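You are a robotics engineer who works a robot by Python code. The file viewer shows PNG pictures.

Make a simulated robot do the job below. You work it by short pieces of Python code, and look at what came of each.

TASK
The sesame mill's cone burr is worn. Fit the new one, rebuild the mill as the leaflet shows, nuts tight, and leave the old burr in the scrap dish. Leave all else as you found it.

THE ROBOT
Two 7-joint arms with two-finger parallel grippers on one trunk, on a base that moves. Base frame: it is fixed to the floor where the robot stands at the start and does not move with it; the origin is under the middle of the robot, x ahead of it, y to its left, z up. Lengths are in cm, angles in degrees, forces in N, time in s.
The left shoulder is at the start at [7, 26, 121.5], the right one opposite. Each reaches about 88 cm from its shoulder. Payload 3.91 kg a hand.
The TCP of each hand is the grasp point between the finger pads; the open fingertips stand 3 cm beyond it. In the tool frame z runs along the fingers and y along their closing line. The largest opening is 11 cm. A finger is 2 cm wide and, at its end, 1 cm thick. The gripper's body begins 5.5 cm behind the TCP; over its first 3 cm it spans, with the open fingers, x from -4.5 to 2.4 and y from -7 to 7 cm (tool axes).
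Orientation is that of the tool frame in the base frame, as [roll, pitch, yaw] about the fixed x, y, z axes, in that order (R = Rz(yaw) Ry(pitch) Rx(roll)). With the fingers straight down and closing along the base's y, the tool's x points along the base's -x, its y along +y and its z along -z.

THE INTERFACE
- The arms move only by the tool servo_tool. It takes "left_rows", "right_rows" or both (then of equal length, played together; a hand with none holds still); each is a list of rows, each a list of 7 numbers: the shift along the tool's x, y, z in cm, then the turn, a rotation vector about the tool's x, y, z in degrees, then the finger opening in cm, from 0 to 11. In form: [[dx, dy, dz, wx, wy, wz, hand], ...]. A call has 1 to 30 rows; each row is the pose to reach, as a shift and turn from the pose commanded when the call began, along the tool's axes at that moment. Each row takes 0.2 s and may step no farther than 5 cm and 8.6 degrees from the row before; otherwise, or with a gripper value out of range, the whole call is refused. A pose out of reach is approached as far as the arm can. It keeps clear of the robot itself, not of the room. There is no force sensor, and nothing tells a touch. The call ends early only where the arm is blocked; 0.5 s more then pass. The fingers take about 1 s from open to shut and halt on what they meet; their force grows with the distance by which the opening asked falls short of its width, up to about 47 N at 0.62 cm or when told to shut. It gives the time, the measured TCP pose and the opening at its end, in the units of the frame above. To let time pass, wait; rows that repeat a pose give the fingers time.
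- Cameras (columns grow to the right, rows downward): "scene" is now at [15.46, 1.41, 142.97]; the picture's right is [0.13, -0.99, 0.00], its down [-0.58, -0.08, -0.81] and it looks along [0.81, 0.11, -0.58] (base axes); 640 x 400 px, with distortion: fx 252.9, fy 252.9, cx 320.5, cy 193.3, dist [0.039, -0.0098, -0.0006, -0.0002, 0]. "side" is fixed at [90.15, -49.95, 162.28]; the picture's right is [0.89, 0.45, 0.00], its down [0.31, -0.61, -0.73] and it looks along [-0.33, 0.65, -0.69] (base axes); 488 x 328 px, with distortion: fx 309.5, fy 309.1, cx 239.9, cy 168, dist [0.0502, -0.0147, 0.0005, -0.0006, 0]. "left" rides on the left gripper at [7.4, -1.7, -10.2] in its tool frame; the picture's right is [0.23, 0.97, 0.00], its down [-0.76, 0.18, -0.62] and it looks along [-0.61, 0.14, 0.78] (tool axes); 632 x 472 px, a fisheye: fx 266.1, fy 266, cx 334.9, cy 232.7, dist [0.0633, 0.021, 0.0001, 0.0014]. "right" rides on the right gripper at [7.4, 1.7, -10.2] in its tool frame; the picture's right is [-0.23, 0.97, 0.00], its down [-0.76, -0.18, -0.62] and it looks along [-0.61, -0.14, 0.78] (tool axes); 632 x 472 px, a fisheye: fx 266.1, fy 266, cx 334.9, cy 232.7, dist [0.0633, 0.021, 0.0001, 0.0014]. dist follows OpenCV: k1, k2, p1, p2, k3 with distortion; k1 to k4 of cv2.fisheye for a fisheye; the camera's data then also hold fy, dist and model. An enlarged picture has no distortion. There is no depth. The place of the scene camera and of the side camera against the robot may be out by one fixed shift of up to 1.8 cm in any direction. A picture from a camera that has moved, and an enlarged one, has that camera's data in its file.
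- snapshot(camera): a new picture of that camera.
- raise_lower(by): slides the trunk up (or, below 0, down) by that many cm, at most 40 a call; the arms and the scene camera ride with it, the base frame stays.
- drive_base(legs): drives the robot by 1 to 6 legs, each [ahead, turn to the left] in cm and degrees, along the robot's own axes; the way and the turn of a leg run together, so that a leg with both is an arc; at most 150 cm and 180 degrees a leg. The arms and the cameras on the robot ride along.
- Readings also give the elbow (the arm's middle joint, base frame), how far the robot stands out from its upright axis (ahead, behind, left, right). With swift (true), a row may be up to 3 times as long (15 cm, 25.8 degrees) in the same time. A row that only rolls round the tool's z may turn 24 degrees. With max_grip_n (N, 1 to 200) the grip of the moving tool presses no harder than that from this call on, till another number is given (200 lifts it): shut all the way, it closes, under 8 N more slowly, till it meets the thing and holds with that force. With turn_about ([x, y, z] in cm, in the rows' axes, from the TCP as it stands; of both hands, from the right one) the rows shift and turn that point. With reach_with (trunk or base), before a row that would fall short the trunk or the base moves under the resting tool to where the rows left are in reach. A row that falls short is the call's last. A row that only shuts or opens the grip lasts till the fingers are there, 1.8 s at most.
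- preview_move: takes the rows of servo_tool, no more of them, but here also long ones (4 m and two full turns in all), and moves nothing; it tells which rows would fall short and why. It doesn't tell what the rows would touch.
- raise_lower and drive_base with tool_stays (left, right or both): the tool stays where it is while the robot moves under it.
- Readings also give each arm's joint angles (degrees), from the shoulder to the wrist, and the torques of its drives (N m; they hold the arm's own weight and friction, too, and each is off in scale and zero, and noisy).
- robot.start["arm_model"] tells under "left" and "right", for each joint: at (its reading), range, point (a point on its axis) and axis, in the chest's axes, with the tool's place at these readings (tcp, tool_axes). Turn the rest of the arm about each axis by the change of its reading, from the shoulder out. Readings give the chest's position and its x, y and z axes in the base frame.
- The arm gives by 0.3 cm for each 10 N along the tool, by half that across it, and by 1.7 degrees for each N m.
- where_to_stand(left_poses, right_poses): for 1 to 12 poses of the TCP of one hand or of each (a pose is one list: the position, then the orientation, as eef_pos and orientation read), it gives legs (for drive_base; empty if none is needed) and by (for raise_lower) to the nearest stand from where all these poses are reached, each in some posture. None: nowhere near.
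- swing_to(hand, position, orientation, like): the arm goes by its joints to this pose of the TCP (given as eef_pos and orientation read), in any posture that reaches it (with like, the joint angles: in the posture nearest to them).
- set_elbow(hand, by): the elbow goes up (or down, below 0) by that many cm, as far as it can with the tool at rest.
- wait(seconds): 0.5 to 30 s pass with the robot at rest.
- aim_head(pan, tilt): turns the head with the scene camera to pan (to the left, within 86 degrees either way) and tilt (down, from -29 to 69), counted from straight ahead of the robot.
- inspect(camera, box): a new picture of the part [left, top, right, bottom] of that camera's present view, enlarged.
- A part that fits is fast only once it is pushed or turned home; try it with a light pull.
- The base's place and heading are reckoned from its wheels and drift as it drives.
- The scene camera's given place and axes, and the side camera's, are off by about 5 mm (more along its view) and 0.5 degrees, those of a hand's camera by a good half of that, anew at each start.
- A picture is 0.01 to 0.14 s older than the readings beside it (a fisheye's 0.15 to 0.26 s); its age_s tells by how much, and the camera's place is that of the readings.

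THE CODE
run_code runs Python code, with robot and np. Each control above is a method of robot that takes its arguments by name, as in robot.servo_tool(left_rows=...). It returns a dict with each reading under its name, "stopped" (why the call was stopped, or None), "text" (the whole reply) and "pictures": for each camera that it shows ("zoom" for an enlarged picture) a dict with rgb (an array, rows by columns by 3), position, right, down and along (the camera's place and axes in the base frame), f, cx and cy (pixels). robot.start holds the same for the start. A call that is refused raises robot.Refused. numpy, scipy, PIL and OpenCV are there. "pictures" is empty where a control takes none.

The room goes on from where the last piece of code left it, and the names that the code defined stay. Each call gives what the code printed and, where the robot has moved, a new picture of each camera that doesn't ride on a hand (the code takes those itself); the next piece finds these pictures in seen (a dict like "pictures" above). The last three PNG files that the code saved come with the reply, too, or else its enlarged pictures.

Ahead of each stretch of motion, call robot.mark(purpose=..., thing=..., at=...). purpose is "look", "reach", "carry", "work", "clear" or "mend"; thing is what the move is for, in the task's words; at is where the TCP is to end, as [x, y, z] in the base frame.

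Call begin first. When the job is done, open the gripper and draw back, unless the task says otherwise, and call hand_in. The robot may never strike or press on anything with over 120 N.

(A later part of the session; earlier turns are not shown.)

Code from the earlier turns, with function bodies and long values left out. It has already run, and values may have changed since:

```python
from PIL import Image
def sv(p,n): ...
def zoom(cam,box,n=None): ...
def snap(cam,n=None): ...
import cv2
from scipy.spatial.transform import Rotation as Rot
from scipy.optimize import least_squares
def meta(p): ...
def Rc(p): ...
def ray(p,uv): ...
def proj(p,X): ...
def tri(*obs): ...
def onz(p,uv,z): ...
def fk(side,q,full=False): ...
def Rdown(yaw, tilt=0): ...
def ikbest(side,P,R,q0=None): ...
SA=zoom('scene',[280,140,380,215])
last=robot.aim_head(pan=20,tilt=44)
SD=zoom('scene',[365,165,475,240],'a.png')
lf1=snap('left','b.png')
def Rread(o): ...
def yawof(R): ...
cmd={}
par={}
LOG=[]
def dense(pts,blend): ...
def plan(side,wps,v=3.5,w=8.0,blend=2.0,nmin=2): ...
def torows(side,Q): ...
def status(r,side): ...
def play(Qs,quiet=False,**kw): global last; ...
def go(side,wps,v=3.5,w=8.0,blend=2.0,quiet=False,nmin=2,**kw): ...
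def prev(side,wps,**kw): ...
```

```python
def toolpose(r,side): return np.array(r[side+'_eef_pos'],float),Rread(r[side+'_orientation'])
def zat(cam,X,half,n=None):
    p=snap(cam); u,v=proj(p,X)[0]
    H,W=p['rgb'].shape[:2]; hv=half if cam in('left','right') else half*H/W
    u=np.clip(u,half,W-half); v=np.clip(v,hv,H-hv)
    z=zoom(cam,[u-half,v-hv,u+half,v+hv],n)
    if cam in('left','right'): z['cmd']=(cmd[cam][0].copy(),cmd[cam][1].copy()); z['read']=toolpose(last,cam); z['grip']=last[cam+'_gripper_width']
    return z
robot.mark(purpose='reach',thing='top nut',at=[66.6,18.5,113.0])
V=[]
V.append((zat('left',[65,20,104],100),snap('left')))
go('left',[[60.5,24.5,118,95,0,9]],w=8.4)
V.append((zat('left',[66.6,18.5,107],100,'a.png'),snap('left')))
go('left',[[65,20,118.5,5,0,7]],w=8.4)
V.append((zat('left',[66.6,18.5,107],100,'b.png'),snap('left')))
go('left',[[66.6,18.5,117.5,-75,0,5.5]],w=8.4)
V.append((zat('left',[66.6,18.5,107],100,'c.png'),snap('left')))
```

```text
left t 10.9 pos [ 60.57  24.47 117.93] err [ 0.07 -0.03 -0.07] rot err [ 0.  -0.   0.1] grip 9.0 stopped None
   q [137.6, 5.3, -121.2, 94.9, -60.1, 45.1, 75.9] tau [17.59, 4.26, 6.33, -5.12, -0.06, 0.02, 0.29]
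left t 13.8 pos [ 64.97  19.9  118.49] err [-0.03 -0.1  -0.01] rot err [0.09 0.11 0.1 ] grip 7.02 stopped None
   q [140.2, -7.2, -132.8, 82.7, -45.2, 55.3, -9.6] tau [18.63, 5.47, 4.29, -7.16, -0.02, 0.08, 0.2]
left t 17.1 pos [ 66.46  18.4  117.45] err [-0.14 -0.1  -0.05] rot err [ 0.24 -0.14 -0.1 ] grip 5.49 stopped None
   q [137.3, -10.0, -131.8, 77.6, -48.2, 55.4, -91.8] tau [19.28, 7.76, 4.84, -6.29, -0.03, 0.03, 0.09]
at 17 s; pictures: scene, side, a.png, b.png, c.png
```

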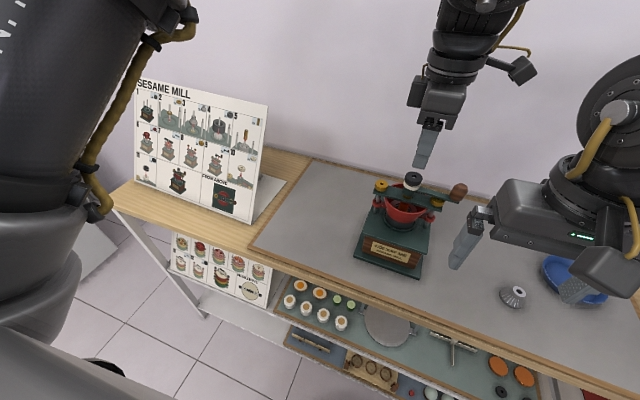

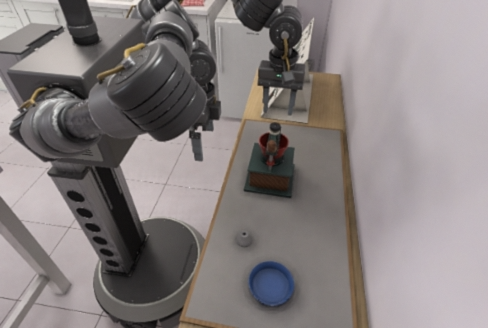

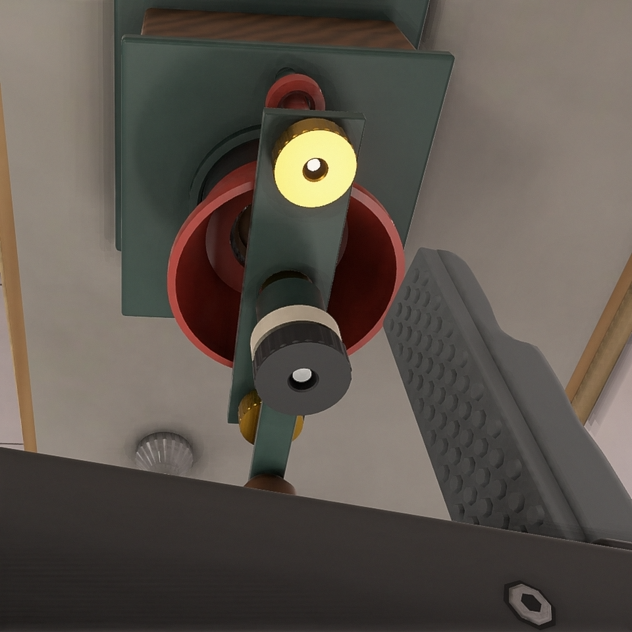

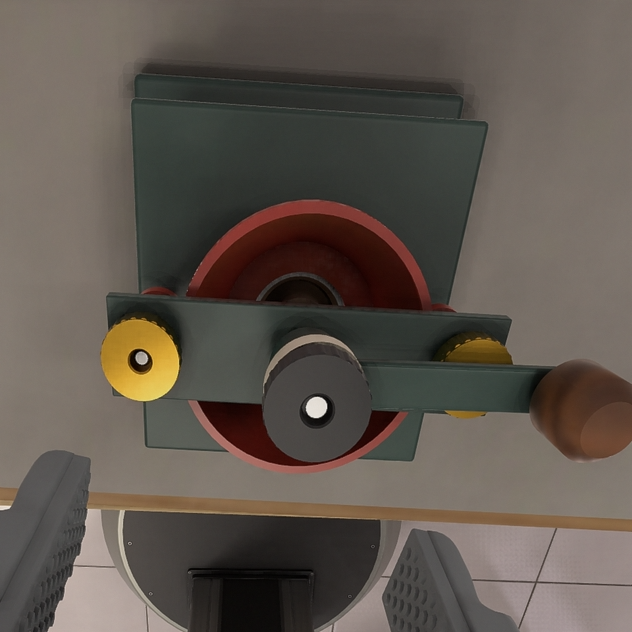

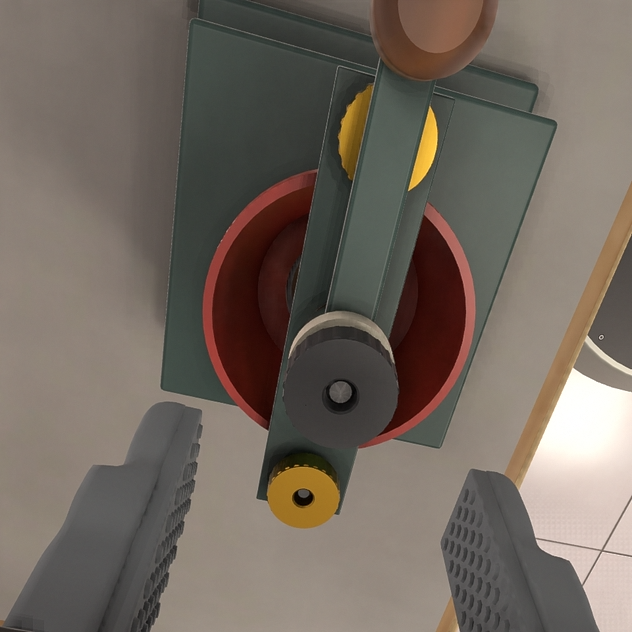

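```python
def mount(p,pose):
    P,R=pose; return R.T@(p['position']-P), R.T@Rc(p)
for z,f in V: 
    t,Q=mount(z,z['read']); print(t,Q.T.ravel().round(4),z['f'],z['cx'],z['cy'])
MN={}
ts=[mount(z,z['read']) for z,f in V]
MN['left']=(np.mean([t for t,Q in ts],0),Rot.from_matrix([Q for t,Q in ts]).mean().as_matrix())
CAL={'left':np.zeros(6),'right':np.zeros(6)}
def campose(z,side,pose=None,cal=None):
    P,R=z['cmd'] if pose is None else pose
    c=CAL[side] if cal is None else cal
    t,Q=MN[side]; Q2=R@Rot.from_rotvec(np.radians(c[3:])).as_matrix()@Q
    o=dict(z); o.update(position=P+R@(t+c[:3]),right=Q2[:,0],down=Q2[:,1],along=Q2[:,2]); return o
obs={1:dict(S=(302,375),L=(314,164),FL=(122,36),BL=(454,53),FR=(122,315)),
     2:dict(S=(316,407),L=(141.5,358),BL=(132,99),BR=(488,122),FL=(145,447),FR=(414,461)),
     3:dict(S=(340,391),L=(303,493),BR=(190,19),FR=(557,121),BL=(161,389),FL=(442,447))}
names=['S','L','FL','FR','BL','BR']
for key in ('read','cmd'):
    X0=np.array([tri(*[(campose(V[i][0],'left',V[i][0][key]),o[n]) for i,o in obs.items() if n in o])[0] for n in names])
    def f(x):
        X=x[6:].reshape(-1,3); res=[]
        for i,o in obs.items():
            c=campose(V[i][0],'left',V[i][0][key],x[:6])
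            for n,uv in o.items(): res+=list((proj(c,X[names.index(n)])[0]-uv)/2)
        return np.r_[res,x[:3]/.3,x[3:6]/.3]
    s=least_squares(f,np.r_[np.zeros(6),X0.ravel()])
    print(key,s.x[:6],'rms px',2*np.sqrt(np.mean(s.fun[:-6]**2))); print(s.x[6:].reshape(-1,3))
```

```text
[  7.39  -1.69 -10.37] [ 0.23  0.97 -0.   -0.76  0.18 -0.63 -0.61  0.14  0.78] 653.1 658.4 373.8
[  7.38  -1.88 -10.39] [ 0.23  0.97  0.   -0.76  0.18 -0.62 -0.61  0.14  0.78] 744.9 180.9 364.6
[  7.32  -1.66 -10.26] [ 0.23  0.97  0.   -0.76  0.18 -0.62 -0.61  0.14  0.78] 662.5 241.2 641.9
[  7.32  -1.71 -10.42] [ 0.23  0.97 -0.   -0.76  0.18 -0.62 -0.61  0.14  0.78] 699.6 323.3 595.8
read [-0.33 -0.04  0.    0.3  -0.12  0.16] rms px 0.7149705304911091
[[ 66.3   18.35 110.2 ]
 [ 64.9   23.53 106.52]
 [ 58.32  22.91  98.01]
 [ 61.8   10.43  98.2 ]
 [ 70.84  26.34  97.99]
 [ 74.22  13.86  98.21]]
cmd [-0.34  0.03  0.    0.36 -0.18 -0.02] rms px 0.7070548714451804
[[ 66.34  18.39 110.3 ]
 [ 64.93  23.54 106.58]
 [ 58.33  22.9   98.04]
 [ 61.85  10.43  98.26]
 [ 70.85  26.36  98.05]
 [ 74.25  13.93  98.41]]
at 17 s; pictures: none, as the robot has not moved
```

```python
CAL['left']=np.array([-0.335,0,0,0.33,-0.15,0.07])
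I=(np.zeros(3),np.eye(3))
def fing(sgn,picks):
    ob=[]
    for z,uv in picks:
        c=campose(z,'left',(np.array([0,-sgn*z['grip']/2,0.]),np.eye(3))); ob.append((c,uv))
    return tri(*ob)
print('near +y',fing(1,[(V[1][0],(421,249)),(V[2][0],(411,530)),(V[3][0],(471,470))]))
print('far +y',fing(1,[(V[1][0],(384,322)),(V[2][0],(383,595)),(V[3][0],(442,540))]))
print('near -y',fing(-1,[(V[2][0],(91,458)),(V[3][0],(202,409))]))
P,R=cmd['left']
FZ=zat('left',P+R@[0,2.75,2],40,'a.png'); FZ2=zat('left',P+R@[0,-2.75,2],40,'b.png')
SE=zat('scene',[66.3,18.4,112.5],45,'c.png')
```

```text
near +y (array([0.8 , 0.03, 2.7 ]), [0.01, 0.04, 0.02])
far +y (array([-1.1 ,  0.09,  2.84]), [0.02, 0.01, 0.01])
near -y (array([ 0.57, -0.14,  3.32]), [0.01, 0.01])
at 17 s; pictures: a.png, b.png, c.png
```

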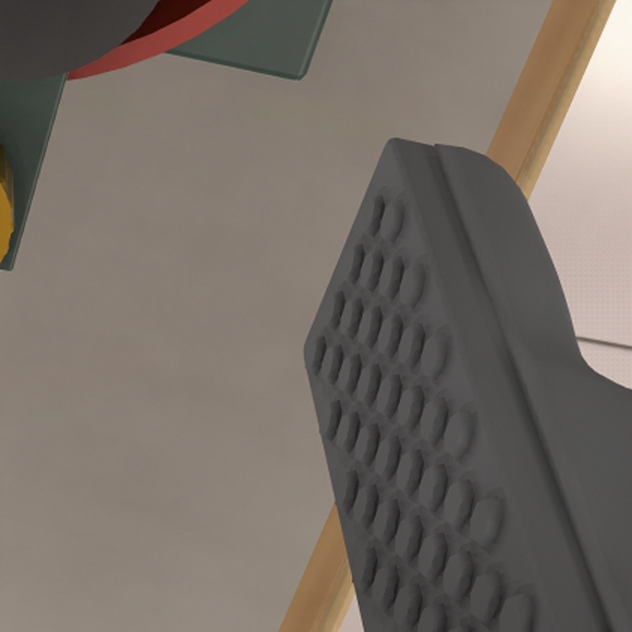

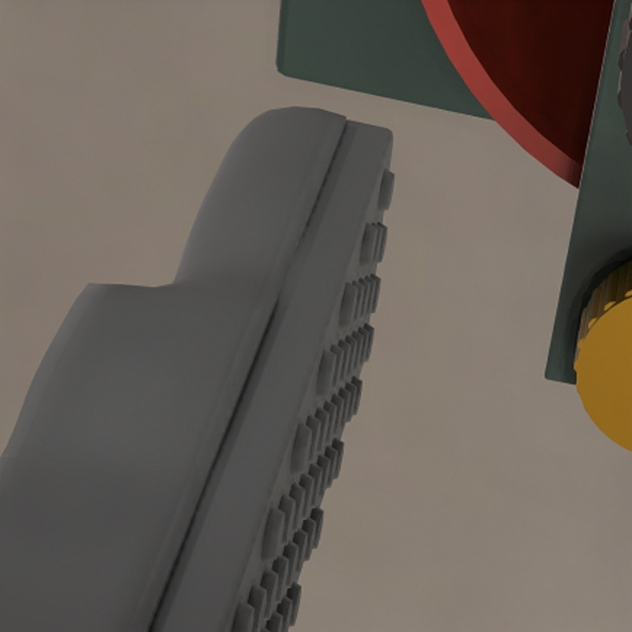

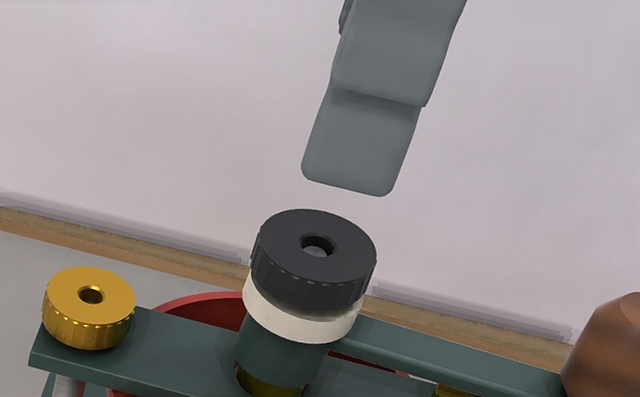

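```python
from scipy.ndimage import map_coordinates, gaussian_filter
def circ(c,r,a): a=np.radians(a); return np.stack([c[0]+r*np.cos(a),c[1]+r*np.sin(a),np.full(len(a),c[2])],1)
def edges(v,uv,nrm,s=5,thr=2.0):
    if '_g' not in v or v['_g'].shape!=v['rgb'].shape: v['_g']=gaussian_filter(v['rgb'].astype(np.float32),(1,1,0))
    g=v['_g']; H,W=g.shape[:2]; t=np.arange(-s,s+.01,.25)
    pts=uv[:,None,:]+nrm[:,None,:]*t[None,:,None]
    val=np.stack([map_coordinates(g[...,k],[pts[...,1],pts[...,0]],order=1,mode='nearest') for k in range(3)],-1)
    gr=np.linalg.norm(val[:,4:]-val[:,:-4],axis=-1); tt=t[2:-2]
    k=(gr*np.exp(-.5*(tt/(1.2*s))**2)).argmax(1); mx=gr[np.arange(len(k)),k]
    ok=(k>0)&(k<len(tt)-1)&(mx>thr)&(uv[:,0]>s)&(uv[:,0]<W-s)&(uv[:,1]>s)&(uv[:,1]<H-s)
    return uv+nrm*tt[k][:,None],ok
def normals(v,X,X2):
    a=proj(v,X); d=proj(v,X2)-a; d/=np.linalg.norm(d,axis=1)[:,None]; return a,np.stack([d[:,1],-d[:,0]],1)
def draw(v,curves,n=None,pts=None,crop=None):
    im=v['rgb'].copy(); cols=[(0,255,0),(0,255,255),(255,0,255),(255,255,0),(255,128,0),(80,160,255)]
    for i,X in enumerate(curves):
        uv=proj(v,X)
        for u in uv:
            if np.all(np.abs(u)<3000): cv2.circle(im,(int(round(u[0])),int(round(u[1]))),1,cols[i%6],-1)
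    if pts is not None:
        for u in pts: cv2.circle(im,(int(round(u[0])),int(round(u[1]))),1,(255,0,0),-1)
    if n: Image.fromarray(im).save(n)
    return im
AA=np.arange(0,360,5.)
def fitcirc(v,c,r,free='xyr',arc=None,s=(8,4,3),thr=2.0,verbose=True):
    x=np.r_[c,r].astype(float); idx=['xyzr'.index(k) for k in free]; a=AA if arc is None else np.concatenate([np.arange(a0,a1,4.) for a0,a1 in arc])
    for ss in s:
        uv,nr=normals(v,circ(x[:3],x[3],a),circ(x[:3],x[3],a+.5)); e,ok=edges(v,uv,nr,ss,thr)
        def f(y):
            xx=x.copy(); xx[idx]=y; return ((proj(v,circ(xx[:3],xx[3],a[ok]))-e[ok])*nr[ok]).sum(1)
        so=least_squares(f,x[idx],loss='cauchy',f_scale=max(.6,ss/5)); x[idx]=so.x
    good=np.abs(so.fun)<1.2
    if verbose: print('circ',x.round(3),'n',ok.sum(),'good',good.sum(),'of',len(a),'med',np.median(np.abs(so.fun)).round(2))
    return x,(a[ok][good],e[ok][good],nr[ok][good])
ims=[];E={}
for i in (1,2,3):
    v=campose(V[i][0],'left'); cs=[]
    for nm,c,r in (('tn',[66.32,18.37,110.65],1.27),('th',[66.32,18.37,110.65],.39),('ln',[64.92,23.54,107.0],1.15),('ho',[66.32,18.37,104.9],4.15),('hi',[66.32,18.37,104.9],3.9)):
        cs.append(circ(c,r,AA))
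    ims.append(draw(v,cs,'abc'[i-1]+'.png'))
```

```text
at 17 s; pictures: a.png, b.png, c.png
```

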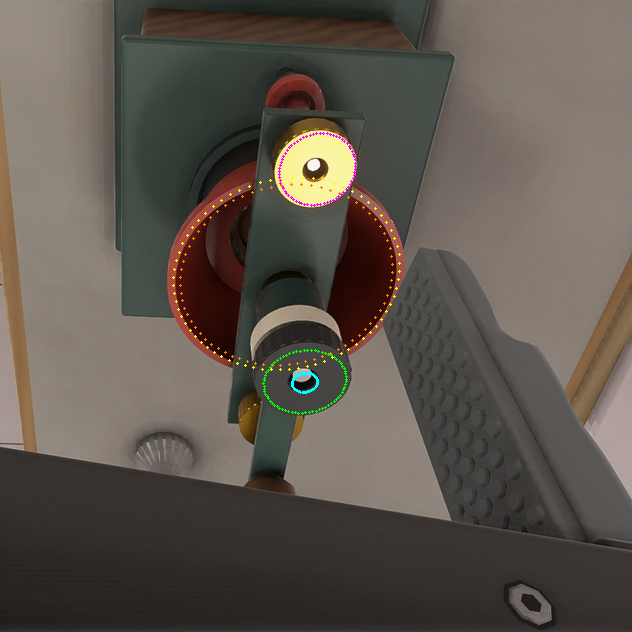

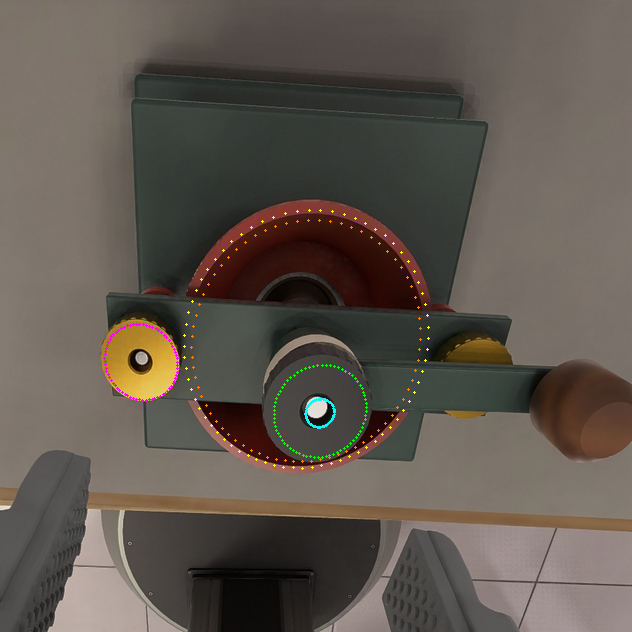

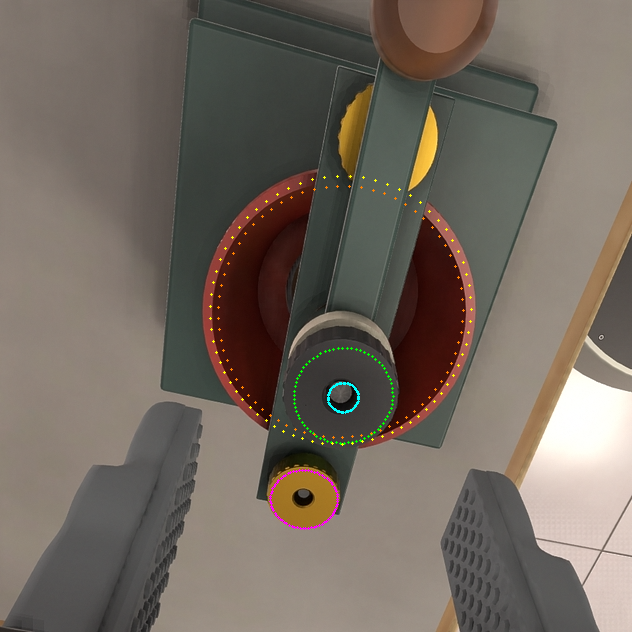

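```python
C0=dict(tn=[66.3,18.38,110.55,1.45],th=[66.3,18.38,110.55,.42],ln=[64.92,23.54,106.95,1.2],ho=[66.32,18.37,104.9,4.35],hi=[66.32,18.37,104.9,4.1])
E={}
for i in (1,2,3):
    v=campose(V[i][0],'left')
    for nm,c in C0.items():
        arc=[(-50,80),(130,260)] if nm[0]=='h' else None
        x,e=fitcirc(v,c[:3],c[3],arc=arc,s=(6,4,3) if nm!='th' else (5,3)); E[i,nm]=e
fpick=[(V[1][0],1,1,(421,249)),(V[2][0],1,1,(411,530)),(V[3][0],1,1,(471,470)),(V[1][0],1,-1,(384,322)),(V[2][0],1,-1,(383,595)),(V[3][0],1,-1,(442,540)),
       (V[2][0],-1,1,(91,458)),(V[3][0],-1,1,(202,409)),(FZ,1,1,(391,137)),(FZ,1,-1,(302,352)),(FZ2,-1,1,(394,129))]
def f(x):
    cal=x[:6]; X=x[6:24].reshape(-1,3); tn=x[24:28]; ln=x[28:32]; ho=x[32:36]; rth,rhi,fw,fd=x[36:40]; dp=x[40:].reshape(3,6)
    C=dict(tn=tn,th=np.r_[tn[:3],rth],ln=ln,ho=ho,hi=np.r_[ho[:3],rhi]); res=[]
    for i,o in obs.items():
        P,R=V[i][0]['cmd']; c=campose(V[i][0],'left',(P+dp[i-1,:3],Rot.from_rotvec(np.radians(dp[i-1,3:])).as_matrix()@R),cal)
        for n,uv in o.items(): res+=list((proj(c,X[names.index(n)])[0]-uv)/1.5)
        for nm in C:
            a,e,nr=E[i,nm]; res+=list(((proj(c,circ(C[nm][:3],C[nm][3],a))-e)*nr).sum(1)/2)
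    for z,sy,sx,uv in fpick:
        res+=list((proj(campose(z,'left',I,cal),[sx*fw,sy*(z['grip']/2+fd),3.0])[0]-uv)/(z['f']/500))
    return np.r_[res,cal[:3]/.3,cal[3:]/.3,(dp[:,:3]/.05).ravel(),(dp[:,3:]/.1).ravel()]
s=least_squares(f,np.r_[CAL['left'],X0.ravel(),C0['tn'],C0['ln'],C0['ho'],.42,4.1,.95,0,np.zeros(18)],loss='soft_l1')
x=s.x; print('cal',x[:6].round(3)); print(x[6:24].reshape(-1,3)); print(x[24:36].reshape(3,4),x[36:40]); print(x[40:].reshape(3,6))
cov=np.linalg.inv(s.jac.T@s.jac); print('sd',np.sqrt(np.diag(cov))[[0,1,2,3,4,5,24,25,26]].round(3)); print(s.fun[-24-22:-24].round(1))
```

```text
circ [ 66.28  18.36 110.55   1.48] n 70 good 65 of 72 med 0.22
circ [ 66.25  18.41 110.55   0.43] n 69 good 62 of 72 med 0.23
circ [ 64.88  23.52 106.95   1.23] n 72 good 72 of 72 med 0.22
circ [ 66.15  18.57 104.9    4.29] n 50 good 42 of 66 med 0.48
circ [ 66.33  18.29 104.9    4.06] n 62 good 62 of 66 med 0.03
circ [ 66.31  18.44 110.55   1.49] n 69 good 55 of 72 med 0.26
circ [ 66.28  18.4  110.55   0.45] n 63 good 55 of 72 med 0.45
circ [ 64.95  23.59 106.95   1.24] n 72 good 71 of 72 med 0.13
circ [ 66.32  18.43 104.9    4.39] n 66 good 65 of 66 med 0.29
circ [ 66.31  18.41 104.9    4.07] n 65 good 65 of 66 med 0.05
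circ [ 66.37  18.41 110.55   1.48] n 63 good 57 of 72 med 0.18
circ [ 66.35  18.4  110.55   0.4 ] n 66 good 57 of 72 med 0.3
circ [ 64.97  23.51 106.95   1.23] n 72 good 69 of 72 med 0.21
circ [ 66.35  18.43 104.9    4.35] n 65 good 60 of 66 med 0.22
circ [ 66.34  18.44 104.9    4.05] n 65 good 64 of 66 med 0.22
cal [-0.17 -0.02  0.2   0.38 -0.24 -0.22]
[[ 66.41  18.38 109.86]
 [ 64.96  23.59 106.12]
 [ 58.28  22.93  97.48]
 [ 61.87  10.3   97.68]
 [ 70.92  26.46  97.5 ]
 [ 74.44  13.86  97.63]]
[[ 66.38  18.39 110.14   1.5 ]
 [ 64.96  23.59 106.48   1.25]
 [ 66.38  18.4  104.48   4.41]] [0.43 4.09 0.93 0.09]
[[-0.01  0.01  0.01  0.02 -0.02  0.  ]
 [-0.02 -0.03 -0.09  0.01  0.06  0.11]
 [ 0.04  0.02  0.06 -0.01 -0.02 -0.13]]
sd [0.1  0.04 0.17 0.1  0.18 0.19 0.05 0.04 0.09]
[-0.4 -0.5  1.6 -0.5 -0.1 -0.4 -0.2 -0.2  0.1  0.7 -0.5  0.5 -0.6 -0.2  0.4  0.6 -0.2  0.7  0.9 -1.8  0.1  0.3]
at 17 s; pictures: none, as the robot has not moved
```

```python
CAL['left']=x[:6].copy()
S=np.array([66.38,18.39]); LP=np.array([64.96,23.59]); 
bdir=(LP-S)/np.linalg.norm(LP-S); adir=np.array([bdir[1],-bdir[0]]); print(np.linalg.norm(LP-S),np.degrees(np.arctan2(adir[1],adir[0])))
def M(a,b,z): return np.r_[S+a*adir+b*bdir,z]
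def shifted(v,d): o=dict(v); o['position']=v['position']+d; return o
SF=zoom('scene',[360,160,470,250])
def fsh(d):
    v=shifted(SD,d); 
    return np.r_[proj(v,[*S,110.14])[0]-(290,61),proj(v,[*LP,106.48])[0]-(120,99),proj(v,[58.28,22.93,97.55])[0]-(15,360),d*.3]
so=least_squares(fsh,np.zeros(3)); dS=so.x; print(dS,so.fun)
v=shifted(SE,dS)
xx,_=fitcirc(v,[*S,110.14],1.5,free='xy')
arc=np.arange(120,290,4.)
draw(v,[circ([*xx[:2],z],1.5,arc) for z in (110.14,109.14,108.14,107.14,106.14)]+[circ([*LP,z],1.25,arc) for z in (106.48,105.48,104.48)],'a.png')
v=shifted(SD,dS)
draw(v,[circ([*S,z],2.9,arc) for z in (97.57,98.57,99.57,100.57)]+[circ([*S,104.48],4.4,AA)]+[circ(M(0,-5.4,106.48),1.25,AA)],'b.png')
```

```text
5.390398872068745 15.273763602989666
[-0.08  0.13 -0.83] [-1.2  -0.8  -0.42 -0.51  1.8   1.44 -0.02  0.04 -0.25]
circ [ 66.37  18.32 110.14   1.5 ] n 70 good 61 of 72 med 0.26
at 17 s; pictures: a.png, b.png
```

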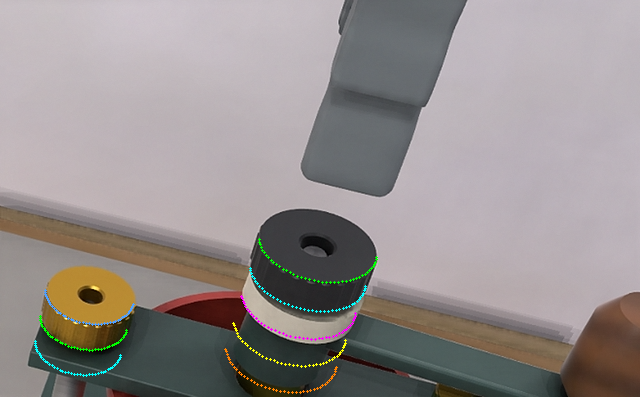

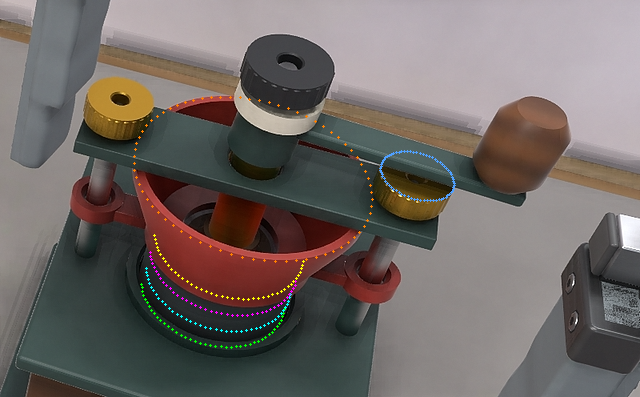

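```python
go('left',[[*S,114.2,-143,0,4.6],[*S,112.3,-143,0,4.6]],v=[3,1.2],w=8.4,blend=0.7)
T1=zat('left',[*S,109],70); v=campose(T1,'left')
xx,_=fitcirc(v,[*S,110.14],1.5,free='xyr')
draw(v,[circ([*S,110.14],1.5,AA)],'a.png')
zat('scene',[*S,110],40,'b.png');
```

```text
left t 19.9 pos [ 66.59  18.33 112.44] err [ 0.21 -0.06  0.14] rot err [ 0.28 -0.04 -0.2 ] grip 4.59 stopped None
   q [135.4, -10.9, -137.0, 83.3, -36.5, 49.8, -151.4] tau [19.05, 7.31, 4.49, -6.01, -0.07, 0.05, 0.28]
circ [ 66.22  18.24 110.14   1.48] n 66 good 63 of 72 med 0.19
at 20 s; pictures: scene, side, a.png, b.png
```

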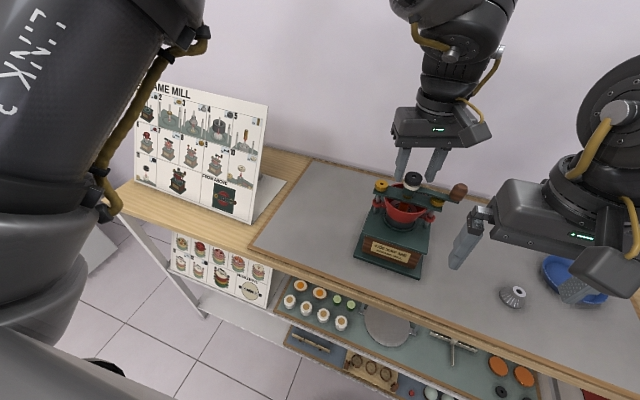

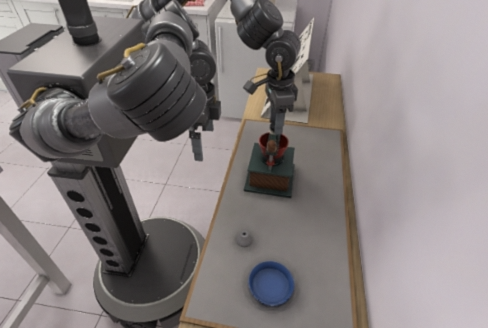

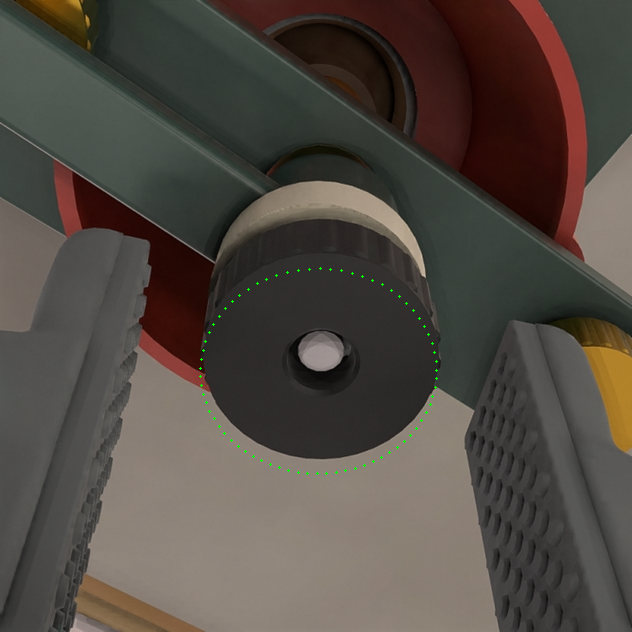

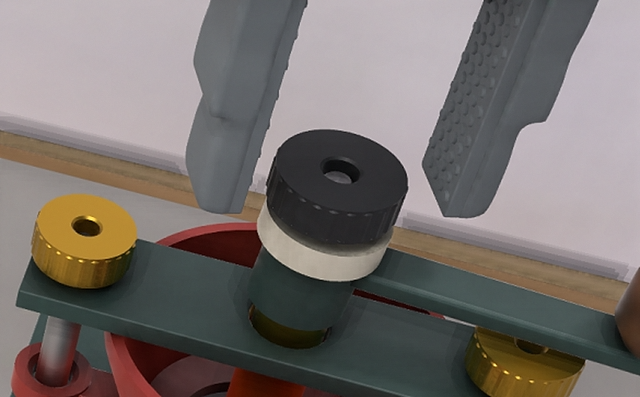

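```python
def fromcam(z,side):
    t,Q=MN[side]; U,_,Vt=np.linalg.svd(Rc(z)); R=U@Vt@Q.T; return z['position']-R@t,R
for z in [V[1][0],V[2][0],V[3][0],T1]:
    z['cam']=fromcam(z,'left')
    print('read-cmd',z['read'][0]-z['cmd'][0],np.degrees(Rot.from_matrix(z['read'][1]@z['cmd'][1].T).as_rotvec()),'cam-cmd',z['cam'][0]-z['cmd'][0],np.degrees(Rot.from_matrix(z['cam'][1]@z['cmd'][1].T).as_rotvec()))
v=campose(T1,'left')
E[4,'tn']=fitcirc(v,[66.22,18.24,110.14],1.49)[1]; E[4,'th']=fitcirc(v,[66.22,18.24,110.14],.45)[1]
E[4,'hi']=fitcirc(v,[66.25,18.3,104.48],4.09,arc=[(150,240)],free='xy')[1]; E[4,'ho']=fitcirc(v,[66.25,18.3,104.48],4.41,arc=[(150,240)],free='xy')[1]
VV={1:V[1][0],2:V[2][0],3:V[3][0],4:T1}; obs[4]=dict(S=(322,351))
fpick+=[(T1,1,1,(513,320)),(T1,1,-1,(465,442)),(T1,-1,1,(151,240))]
x1=x.copy()
def fB(x,key,sp,sr):
    cal=x[:6]; X=x[6:24].reshape(-1,3); tn=x[24:28]; ln=x[28:32]; ho=x[32:36]; rth,rhi,fw,fd=x[36:40]; dp=x[40:].reshape(-1,6)
    C=dict(tn=tn,th=np.r_[tn[:3],rth],ln=ln,ho=ho,hi=np.r_[ho[:3],rhi]); res=[]
    for i,o in obs.items():
        P,R=VV[i][key]; c=campose(VV[i],'left',(P+dp[i-1,:3],Rot.from_rotvec(np.radians(dp[i-1,3:])).as_matrix()@R),cal)
        for n,uv in o.items(): res+=list((proj(c,X[names.index(n)])[0]-uv)/1.5)
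        for nm in C:
            if (i,nm) in E:
                a,e,nr=E[i,nm]; res+=list(((proj(c,circ(C[nm][:3],C[nm][3],a))-e)*nr).sum(1)/2)
    for z,sy,sx,uv in fpick:
        res+=list((proj(campose(z,'left',I,cal),[sx*fw,sy*(z['grip']/2+fd),3.0])[0]-uv)/(z['f']/500))
    return np.r_[res,cal[:3]/.3,cal[3:]/.3,(dp[:,:3]/sp).ravel(),(dp[:,3:]/sr).ravel()]
SOL={}
for key in ('cmd','read','cam'):
    s=least_squares(fB,np.r_[x1[:40],np.zeros(24)],args=(key,.03,.06),loss='soft_l1'); SOL[key]=s.x
    print(key,'cost',round(s.cost,1),'cal',s.x[:6],'nut',s.x[24:28]); print(s.x[40:].reshape(-1,6))
```

```text
read-cmd [ 0.07 -0.03 -0.07] [ 0.  -0.   0.1] cam-cmd [-0.08 -0.01 -0.05] [0.03 0.08 0.18]
read-cmd [-0.03 -0.1  -0.01] [0.09 0.11 0.1 ] cam-cmd [-0.06 -0.16 -0.12] [0.16 0.09 0.04]
read-cmd [-0.14 -0.1  -0.05] [ 0.24 -0.14 -0.1 ] cam-cmd [-0.18 -0.1   0.  ] [ 0.14 -0.1  -0.08]
read-cmd [ 0.21 -0.06  0.14] [ 0.28 -0.04 -0.2 ] cam-cmd [0.12 0.01 0.07] [ 0.14 -0.19 -0.25]
circ [ 66.22  18.24 110.14   1.48] n 67 good 63 of 72 med 0.15
circ [ 66.18  18.28 110.14   0.45] n 62 good 48 of 72 med 0.62
circ [ 66.27  18.27 104.48   4.09] n 9 good 9 of 23 med 0.05
circ [ 66.28  18.26 104.48   4.41] n 8 good 8 of 23 med 0.08
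cmd cost 139.7 cal [-0.25  0.01  0.24  0.41 -0.05 -0.16] nut [ 66.35  18.37 110.02   1.5 ]
[[-0.04  0.02 -0.01  0.02  0.01  0.  ]
 [-0.03 -0.03 -0.13 -0.02  0.05  0.05]
 [ 0.02 -0.02  0.01 -0.   -0.05 -0.07]
 [ 0.07  0.02  0.11  0.01  0.02  0.  ]]
read cost 139.8 cal [-0.15 -0.02  0.13  0.32 -0.16 -0.03] nut [ 66.42  18.3  110.09   1.51]
[[-0.04 -0.04  0.02 -0.02 -0.01 -0.03]
 [ 0.03 -0.02 -0.11  0.01  0.    0.03]
 [ 0.19  0.02  0.05 -0.   -0.01 -0.03]
 [-0.05  0.03 -0.02  0.    0.01 -0.  ]]
cam cost 135.1 cal [-0.11 -0.06  0.03  0.29 -0.11 -0.14] nut [ 66.36  18.3  110.04   1.52]
[[-0.   -0.03  0.02 -0.02 -0.02 -0.03]
 [-0.01  0.03 -0.02  0.02  0.02  0.05]
 [ 0.18  0.02  0.01  0.01 -0.06 -0.03]
 [-0.02 -0.03 -0.01  0.    0.05  0.  ]]
at 20 s; pictures: none, as the robot has not moved
```

```python
xs=SOL['cmd']; CAL['left']=(xs[:6]*2+SOL['read'][:6])/3
S=np.array([66.35,18.37]); LP=xs[28:30].copy(); print(xs[6:24].reshape(-1,3),xs[24:36].reshape(3,4))
def grip(side,w,n=1,quiet=False,**kw):
    q=par[side].copy(); q[5]=w; return play({side:np.array([q]*n)},quiet=quiet,**kw)
def roll(side,d,dz=0,step=22,quiet=False,g=None,**kw):
    n=max(1,int(np.ceil(abs(d)/step))+(1 if abs(d)>2*step else 0)); wt=np.ones(n)
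    if abs(d)>2*step: wt[0]=wt[-1]=.5
    u=np.cumsum(wt)/wt.sum(); Q=np.array([par[side]]*n); Q[:,3]+=u*d; Q[:,2]+=u*dz
    if g is not None: Q[:,5]=g
    return play({side:Q},quiet=quiet,**kw)
SG0=zat('scene',[*S,101],55)
go('left',[[66.31,18.35,112.13,-143,0,3.8]],nmin=1,quiet=True)
grip('left',0)
T2=zat('left',[*S,109],70,'a.png')
robot.mark(purpose='work',thing='top nut',at=[66.3,18.35,112.2])
roll('left',12,step=4)
SG1=zat('scene',[*S,101],55)
sv(SG0,'b.png'); sv(SG1,'c.png')
```

```text
[[ 66.36  18.38 109.71]
 [ 64.94  23.58 105.96]
 [ 58.24  22.93  97.21]
 [ 61.83  10.24  97.4 ]
 [ 70.94  26.47  97.25]
 [ 74.45  13.81  97.47]] [[ 66.35  18.37 110.02   1.5 ]
 [ 64.94  23.57 106.33   1.25]
 [ 66.36  18.38 104.32   4.42]]
left t 21.2 pos [ 66.36  18.23 112.17] err [ 0.05 -0.12  0.04] rot err [ 0.22  0.04 -0.2 ] grip 2.77 stopped None
   q [135.2, -10.8, -136.8, 83.7, -36.5, 49.3, -151.1] tau [18.98, 6.7, 3.95, -7.67, 0.01, -0.04, 0.17]
left t 22.3 pos [ 66.35  18.23 112.17] err [ 0.04 -0.12  0.04] rot err [ 0.22 -0.06 -0.3 ] grip 2.77 stopped None
   q [134.3, -10.3, -134.7, 83.3, -40.1, 48.7, -141.0] tau [17.36, 6.46, 4.74, -5.96, 0.08, 0.41, 0.37]
at 22 s; pictures: scene, side, a.png, b.png, c.png
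```

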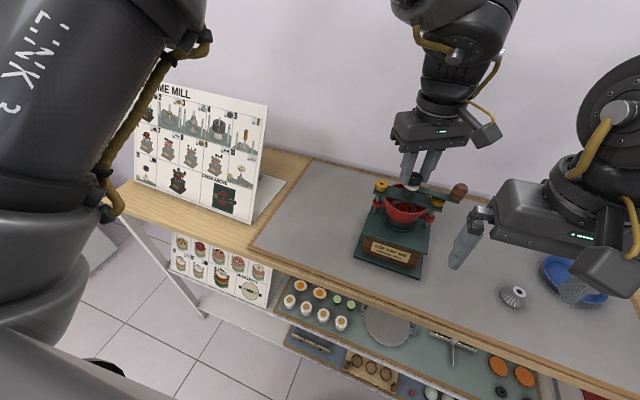

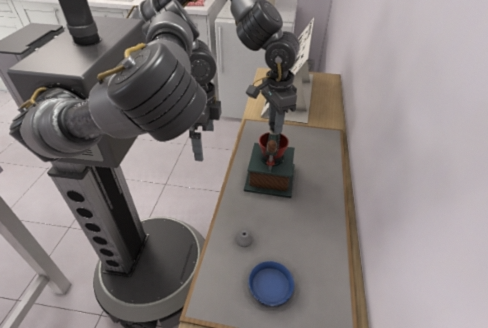

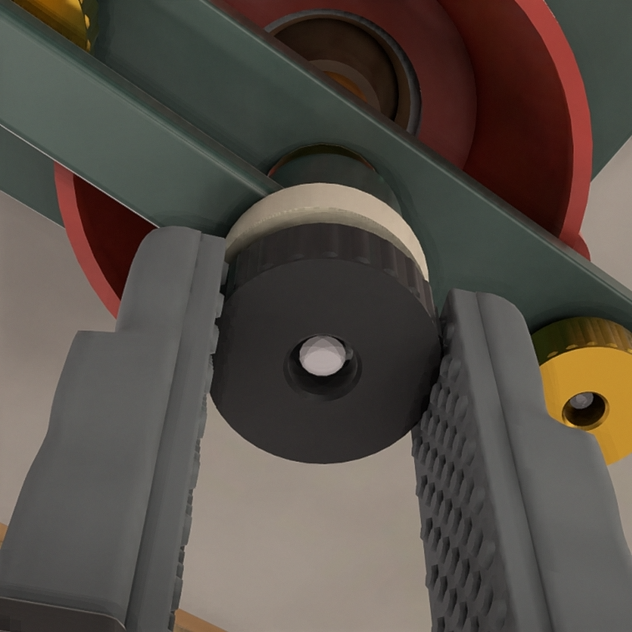

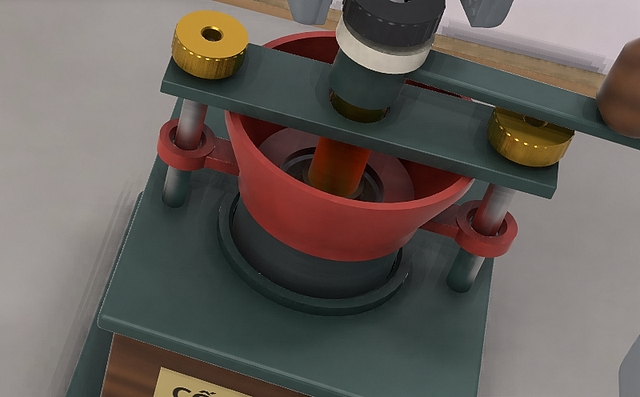

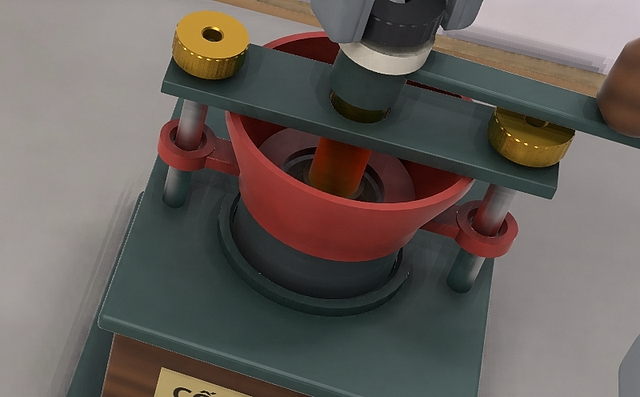

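```python
T3=zat('left',[*S,109],70,'a.png')
try:
    roll('left',120,dz=0.07)
except robot.Refused as e:
    print('refused',e); roll('left',120)
T4=zat('left',[*S,109],70,'b.png')
zat('scene',[*S,109],40,'c.png');
```

```text
left t 24.2 pos [ 66.39  18.27 112.14] err [ 0.08 -0.08 -0.06] rot err [-0.12 -0.08  0.1 ] grip 2.77 stopped None
   q [124.3, -5.7, -115.4, 77.3, -69.3, 39.5, -36.2] tau [21.09, 4.79, 6.88, -6.0, 0.05, -0.2, 0.18]
at 24 s; pictures: scene, side, a.png, b.png, c.png
```

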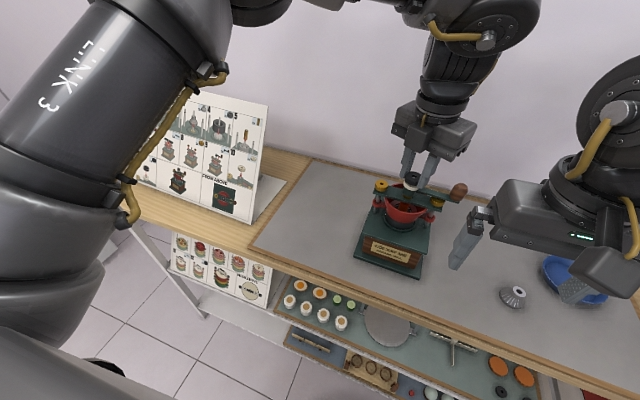

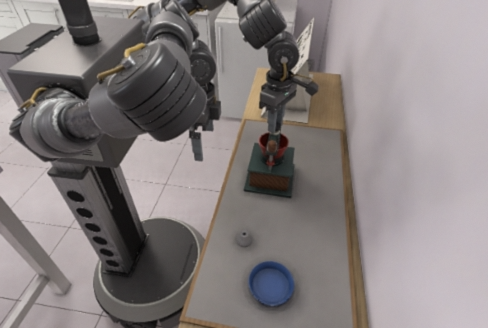

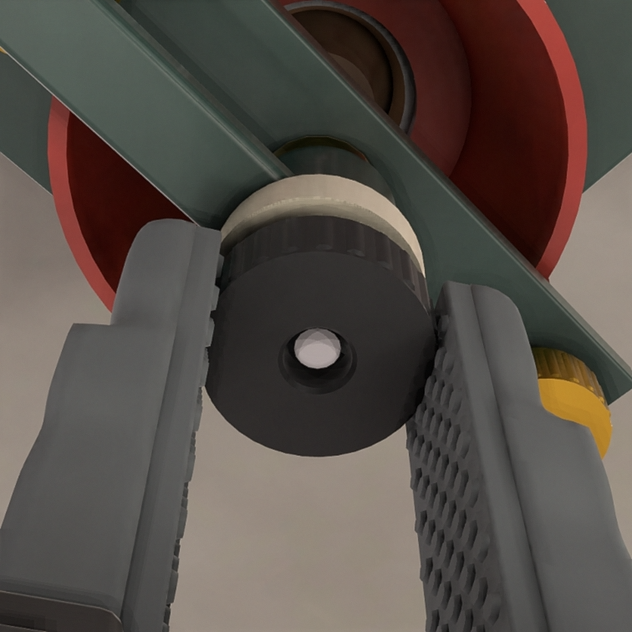

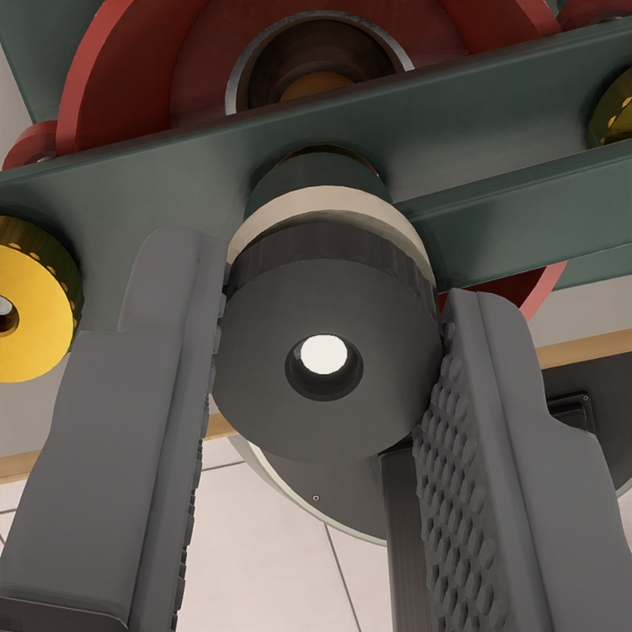

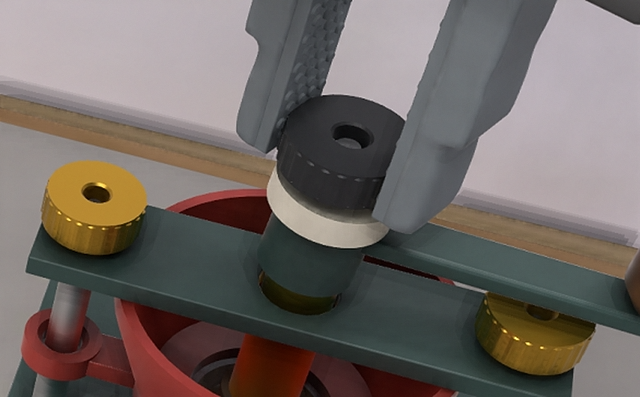

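```python
roll('left',195,dz=0.08)
T5=zat('left',[*S,109],70,'a.png')
SH=zat('scene',[*S,109],40,'b.png')
for t in (T2,T4,T5):
    v=campose(t,'left',I)
    a,_=fitcirc(v,[0,0,2.1],1.5,free='xyz',verbose=False); print('nut in tool',a)
```

```text
left t 26.6 pos [ 66.4   18.18 112.22] err [ 0.09 -0.17 -0.06] rot err [ 0.3   0.02 -0.1 ] grip 2.76 stopped None
   q [123.1, -5.5, -112.6, 76.1, -73.4, 37.8, 156.7] tau [22.09, 5.46, 7.92, -4.39, 0.01, 0.4, 0.07]
nut in tool [-0.07 -0.    2.1   1.5 ]
nut in tool [-0.05 -0.    2.07  1.5 ]
nut in tool [-0.06 -0.    2.07  1.5 ]
at 27 s; pictures: scene, side, a.png, b.png
```

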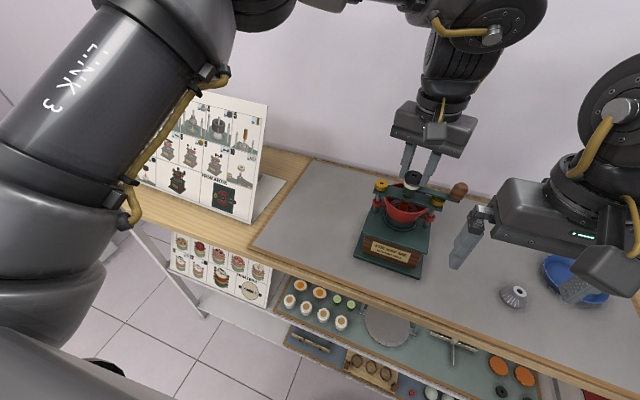

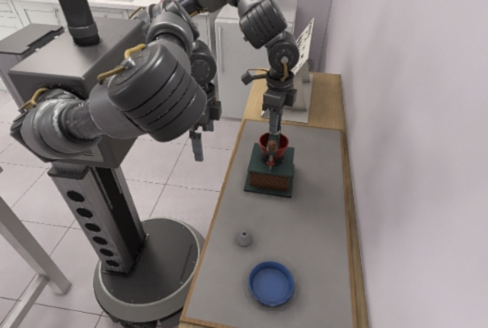

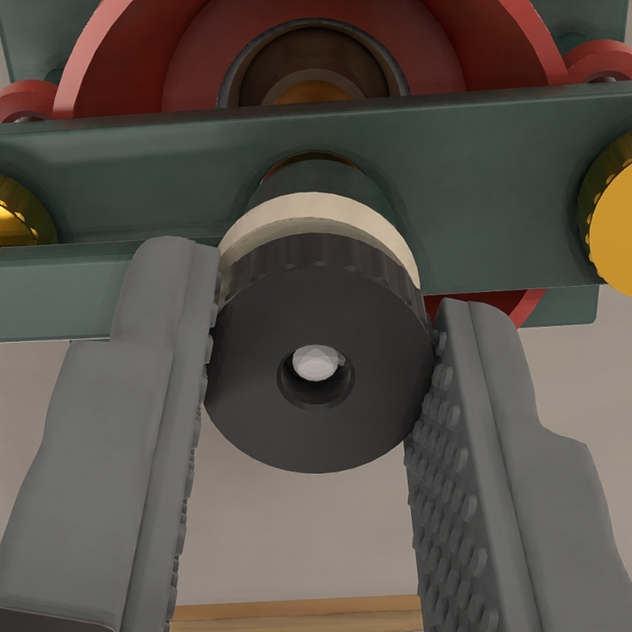

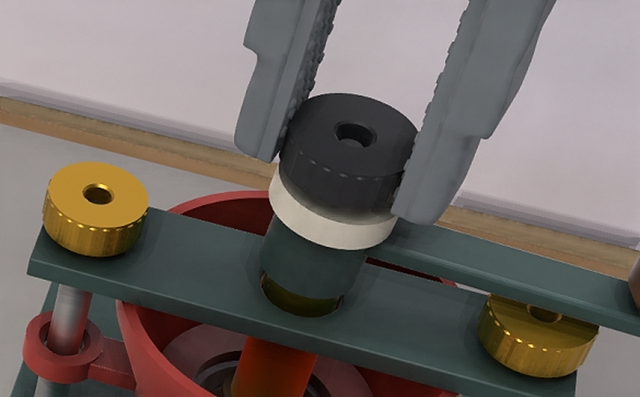

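```python
def rise(vs,c=None,z0=110.03,r=1.5):
    v=shifted(vs,dS)
    l,_=fitcirc(v,[*LP,106.4],1.25,free='xy',verbose=False)
    t,_=fitcirc(v,[*S,z0+.1],r,free='xy',verbose=False)
    o=v['position']; d=t[:3]-o; tgt=S+(l[:2]-LP)
    k=((tgt-o[:2])@d[:2])/(d[:2]@d[:2]); return (o+k*d)[2]
print(rise(SE),rise(SD),rise(SH))
# shaft tip seen in the bore
for t,uv in ((T2,(322.5,356)),(T3,(318,349)),(T4,(324,355)),(T5,(315.5,362.5))):
    v=campose(t,'left',I); a,_=fitcirc(v,[0,0,2.1],1.5,free='xyz',verbose=False)
    o,d=ray(v,uv); k=((a[:2]-o[:2])@d[:2])/(d[:2]@d[:2]); print('tip depth',(o+k*d)[2]-a[2])
```

```text
110.0482979678314 110.05119086597253 110.11570586734868
tip depth 0.2846752208537069
tip depth 0.2810007665795311
tip depth 0.31480679338065887
tip depth 0.3641359333524581
at 27 s; pictures: none, as the robot has not moved
```

```python
PITCH=0.1
def stroke(side,y0,y1,zg,z1,gopen,**kw):
    grip(side,gopen,quiet=True)
    roll(side,y0-par[side][3],dz=zg-par[side][2],step=23.5,quiet=True)
    grip(side,0,quiet=True,**kw)
    roll(side,y1-y0,dz=z1-zg,step=23.5)
turned=327
stroke('left',-152,188,112.2,112.2+0.095+0.15,4.0); turned+=340
SH=zat('scene',[*S,109],40,'b.png'); print(turned,rise(SH,z0=110.15))
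T5=zat('left',[*S,109],70,'a.png')
```

```text
left t 35.1 pos [ 66.32  18.25 112.45] err [ 0.01 -0.1   0.  ] rot err [-0.2  -0.03  0.1 ] grip 2.82 stopped None
   q [123.5, -5.4, -113.4, 76.4, -72.0, 38.7, 161.5] tau [21.21, 6.14, 7.64, -5.68, 0.2, -0.27, 0.24]
667 110.27736516848115
at 35 s; pictures: scene, side, b.png, a.png
```

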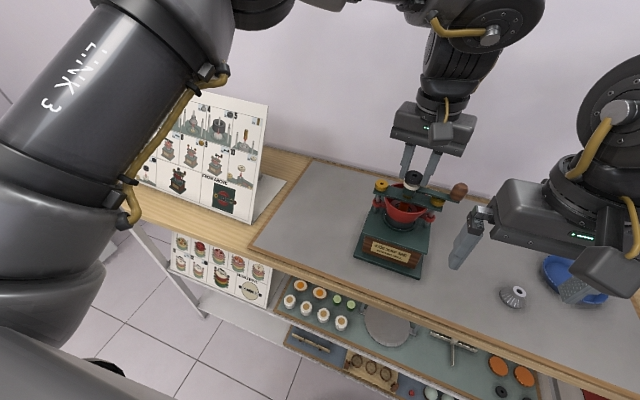

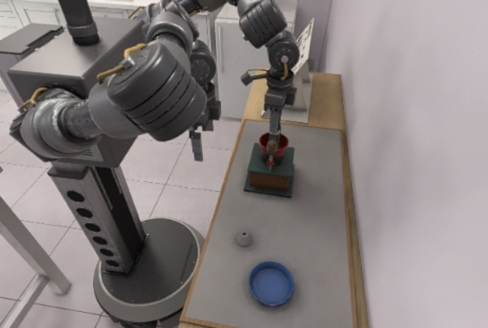

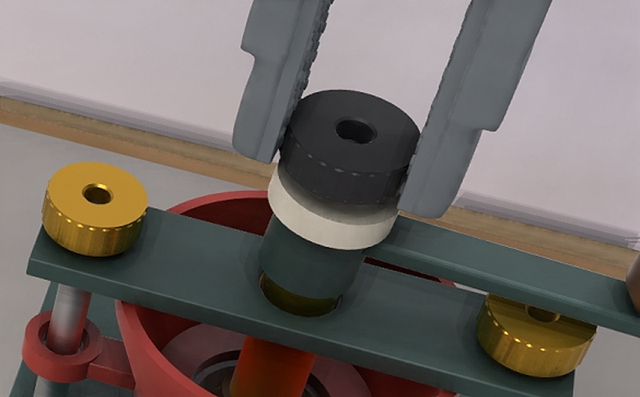

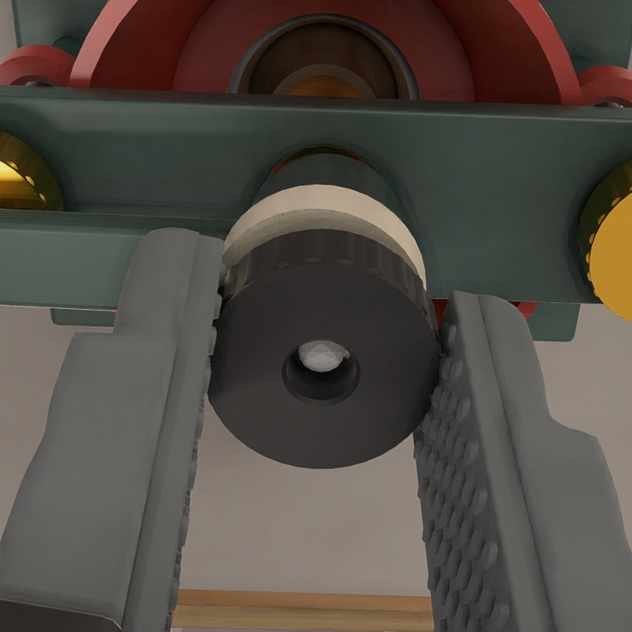

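```python
q=par['left'].copy(); q[2]+=0.25
go('left',[q],v=0.3)
SH=zat('scene',[*S,109],40,'b.png'); print(rise(SH,z0=110.3))
T5=zat('left',[*S,109],70,'a.png')
print(fitcirc(campose(T5,'left',I),[0,0,2.1],1.5,free='xyz')[0])
```

```text
left t 35.6 pos [ 66.31  18.25 112.45] err [ 0.   -0.1  -0.25] rot err [-0.31  0.06  0.  ] grip 2.82 stopped None
   q [123.5, -5.3, -113.2, 76.6, -72.0, 38.5, 161.5] tau [25.23, 6.25, 7.39, -6.41, 0.12, -0.57, 0.1]
110.27380955672824
circ [-0.03 -0.02  1.96  1.5 ] n 56 good 50 of 72 med 0.33
[-0.02 -0.02  1.96  1.5 ]
at 36 s; pictures: scene, side, b.png, a.png
```

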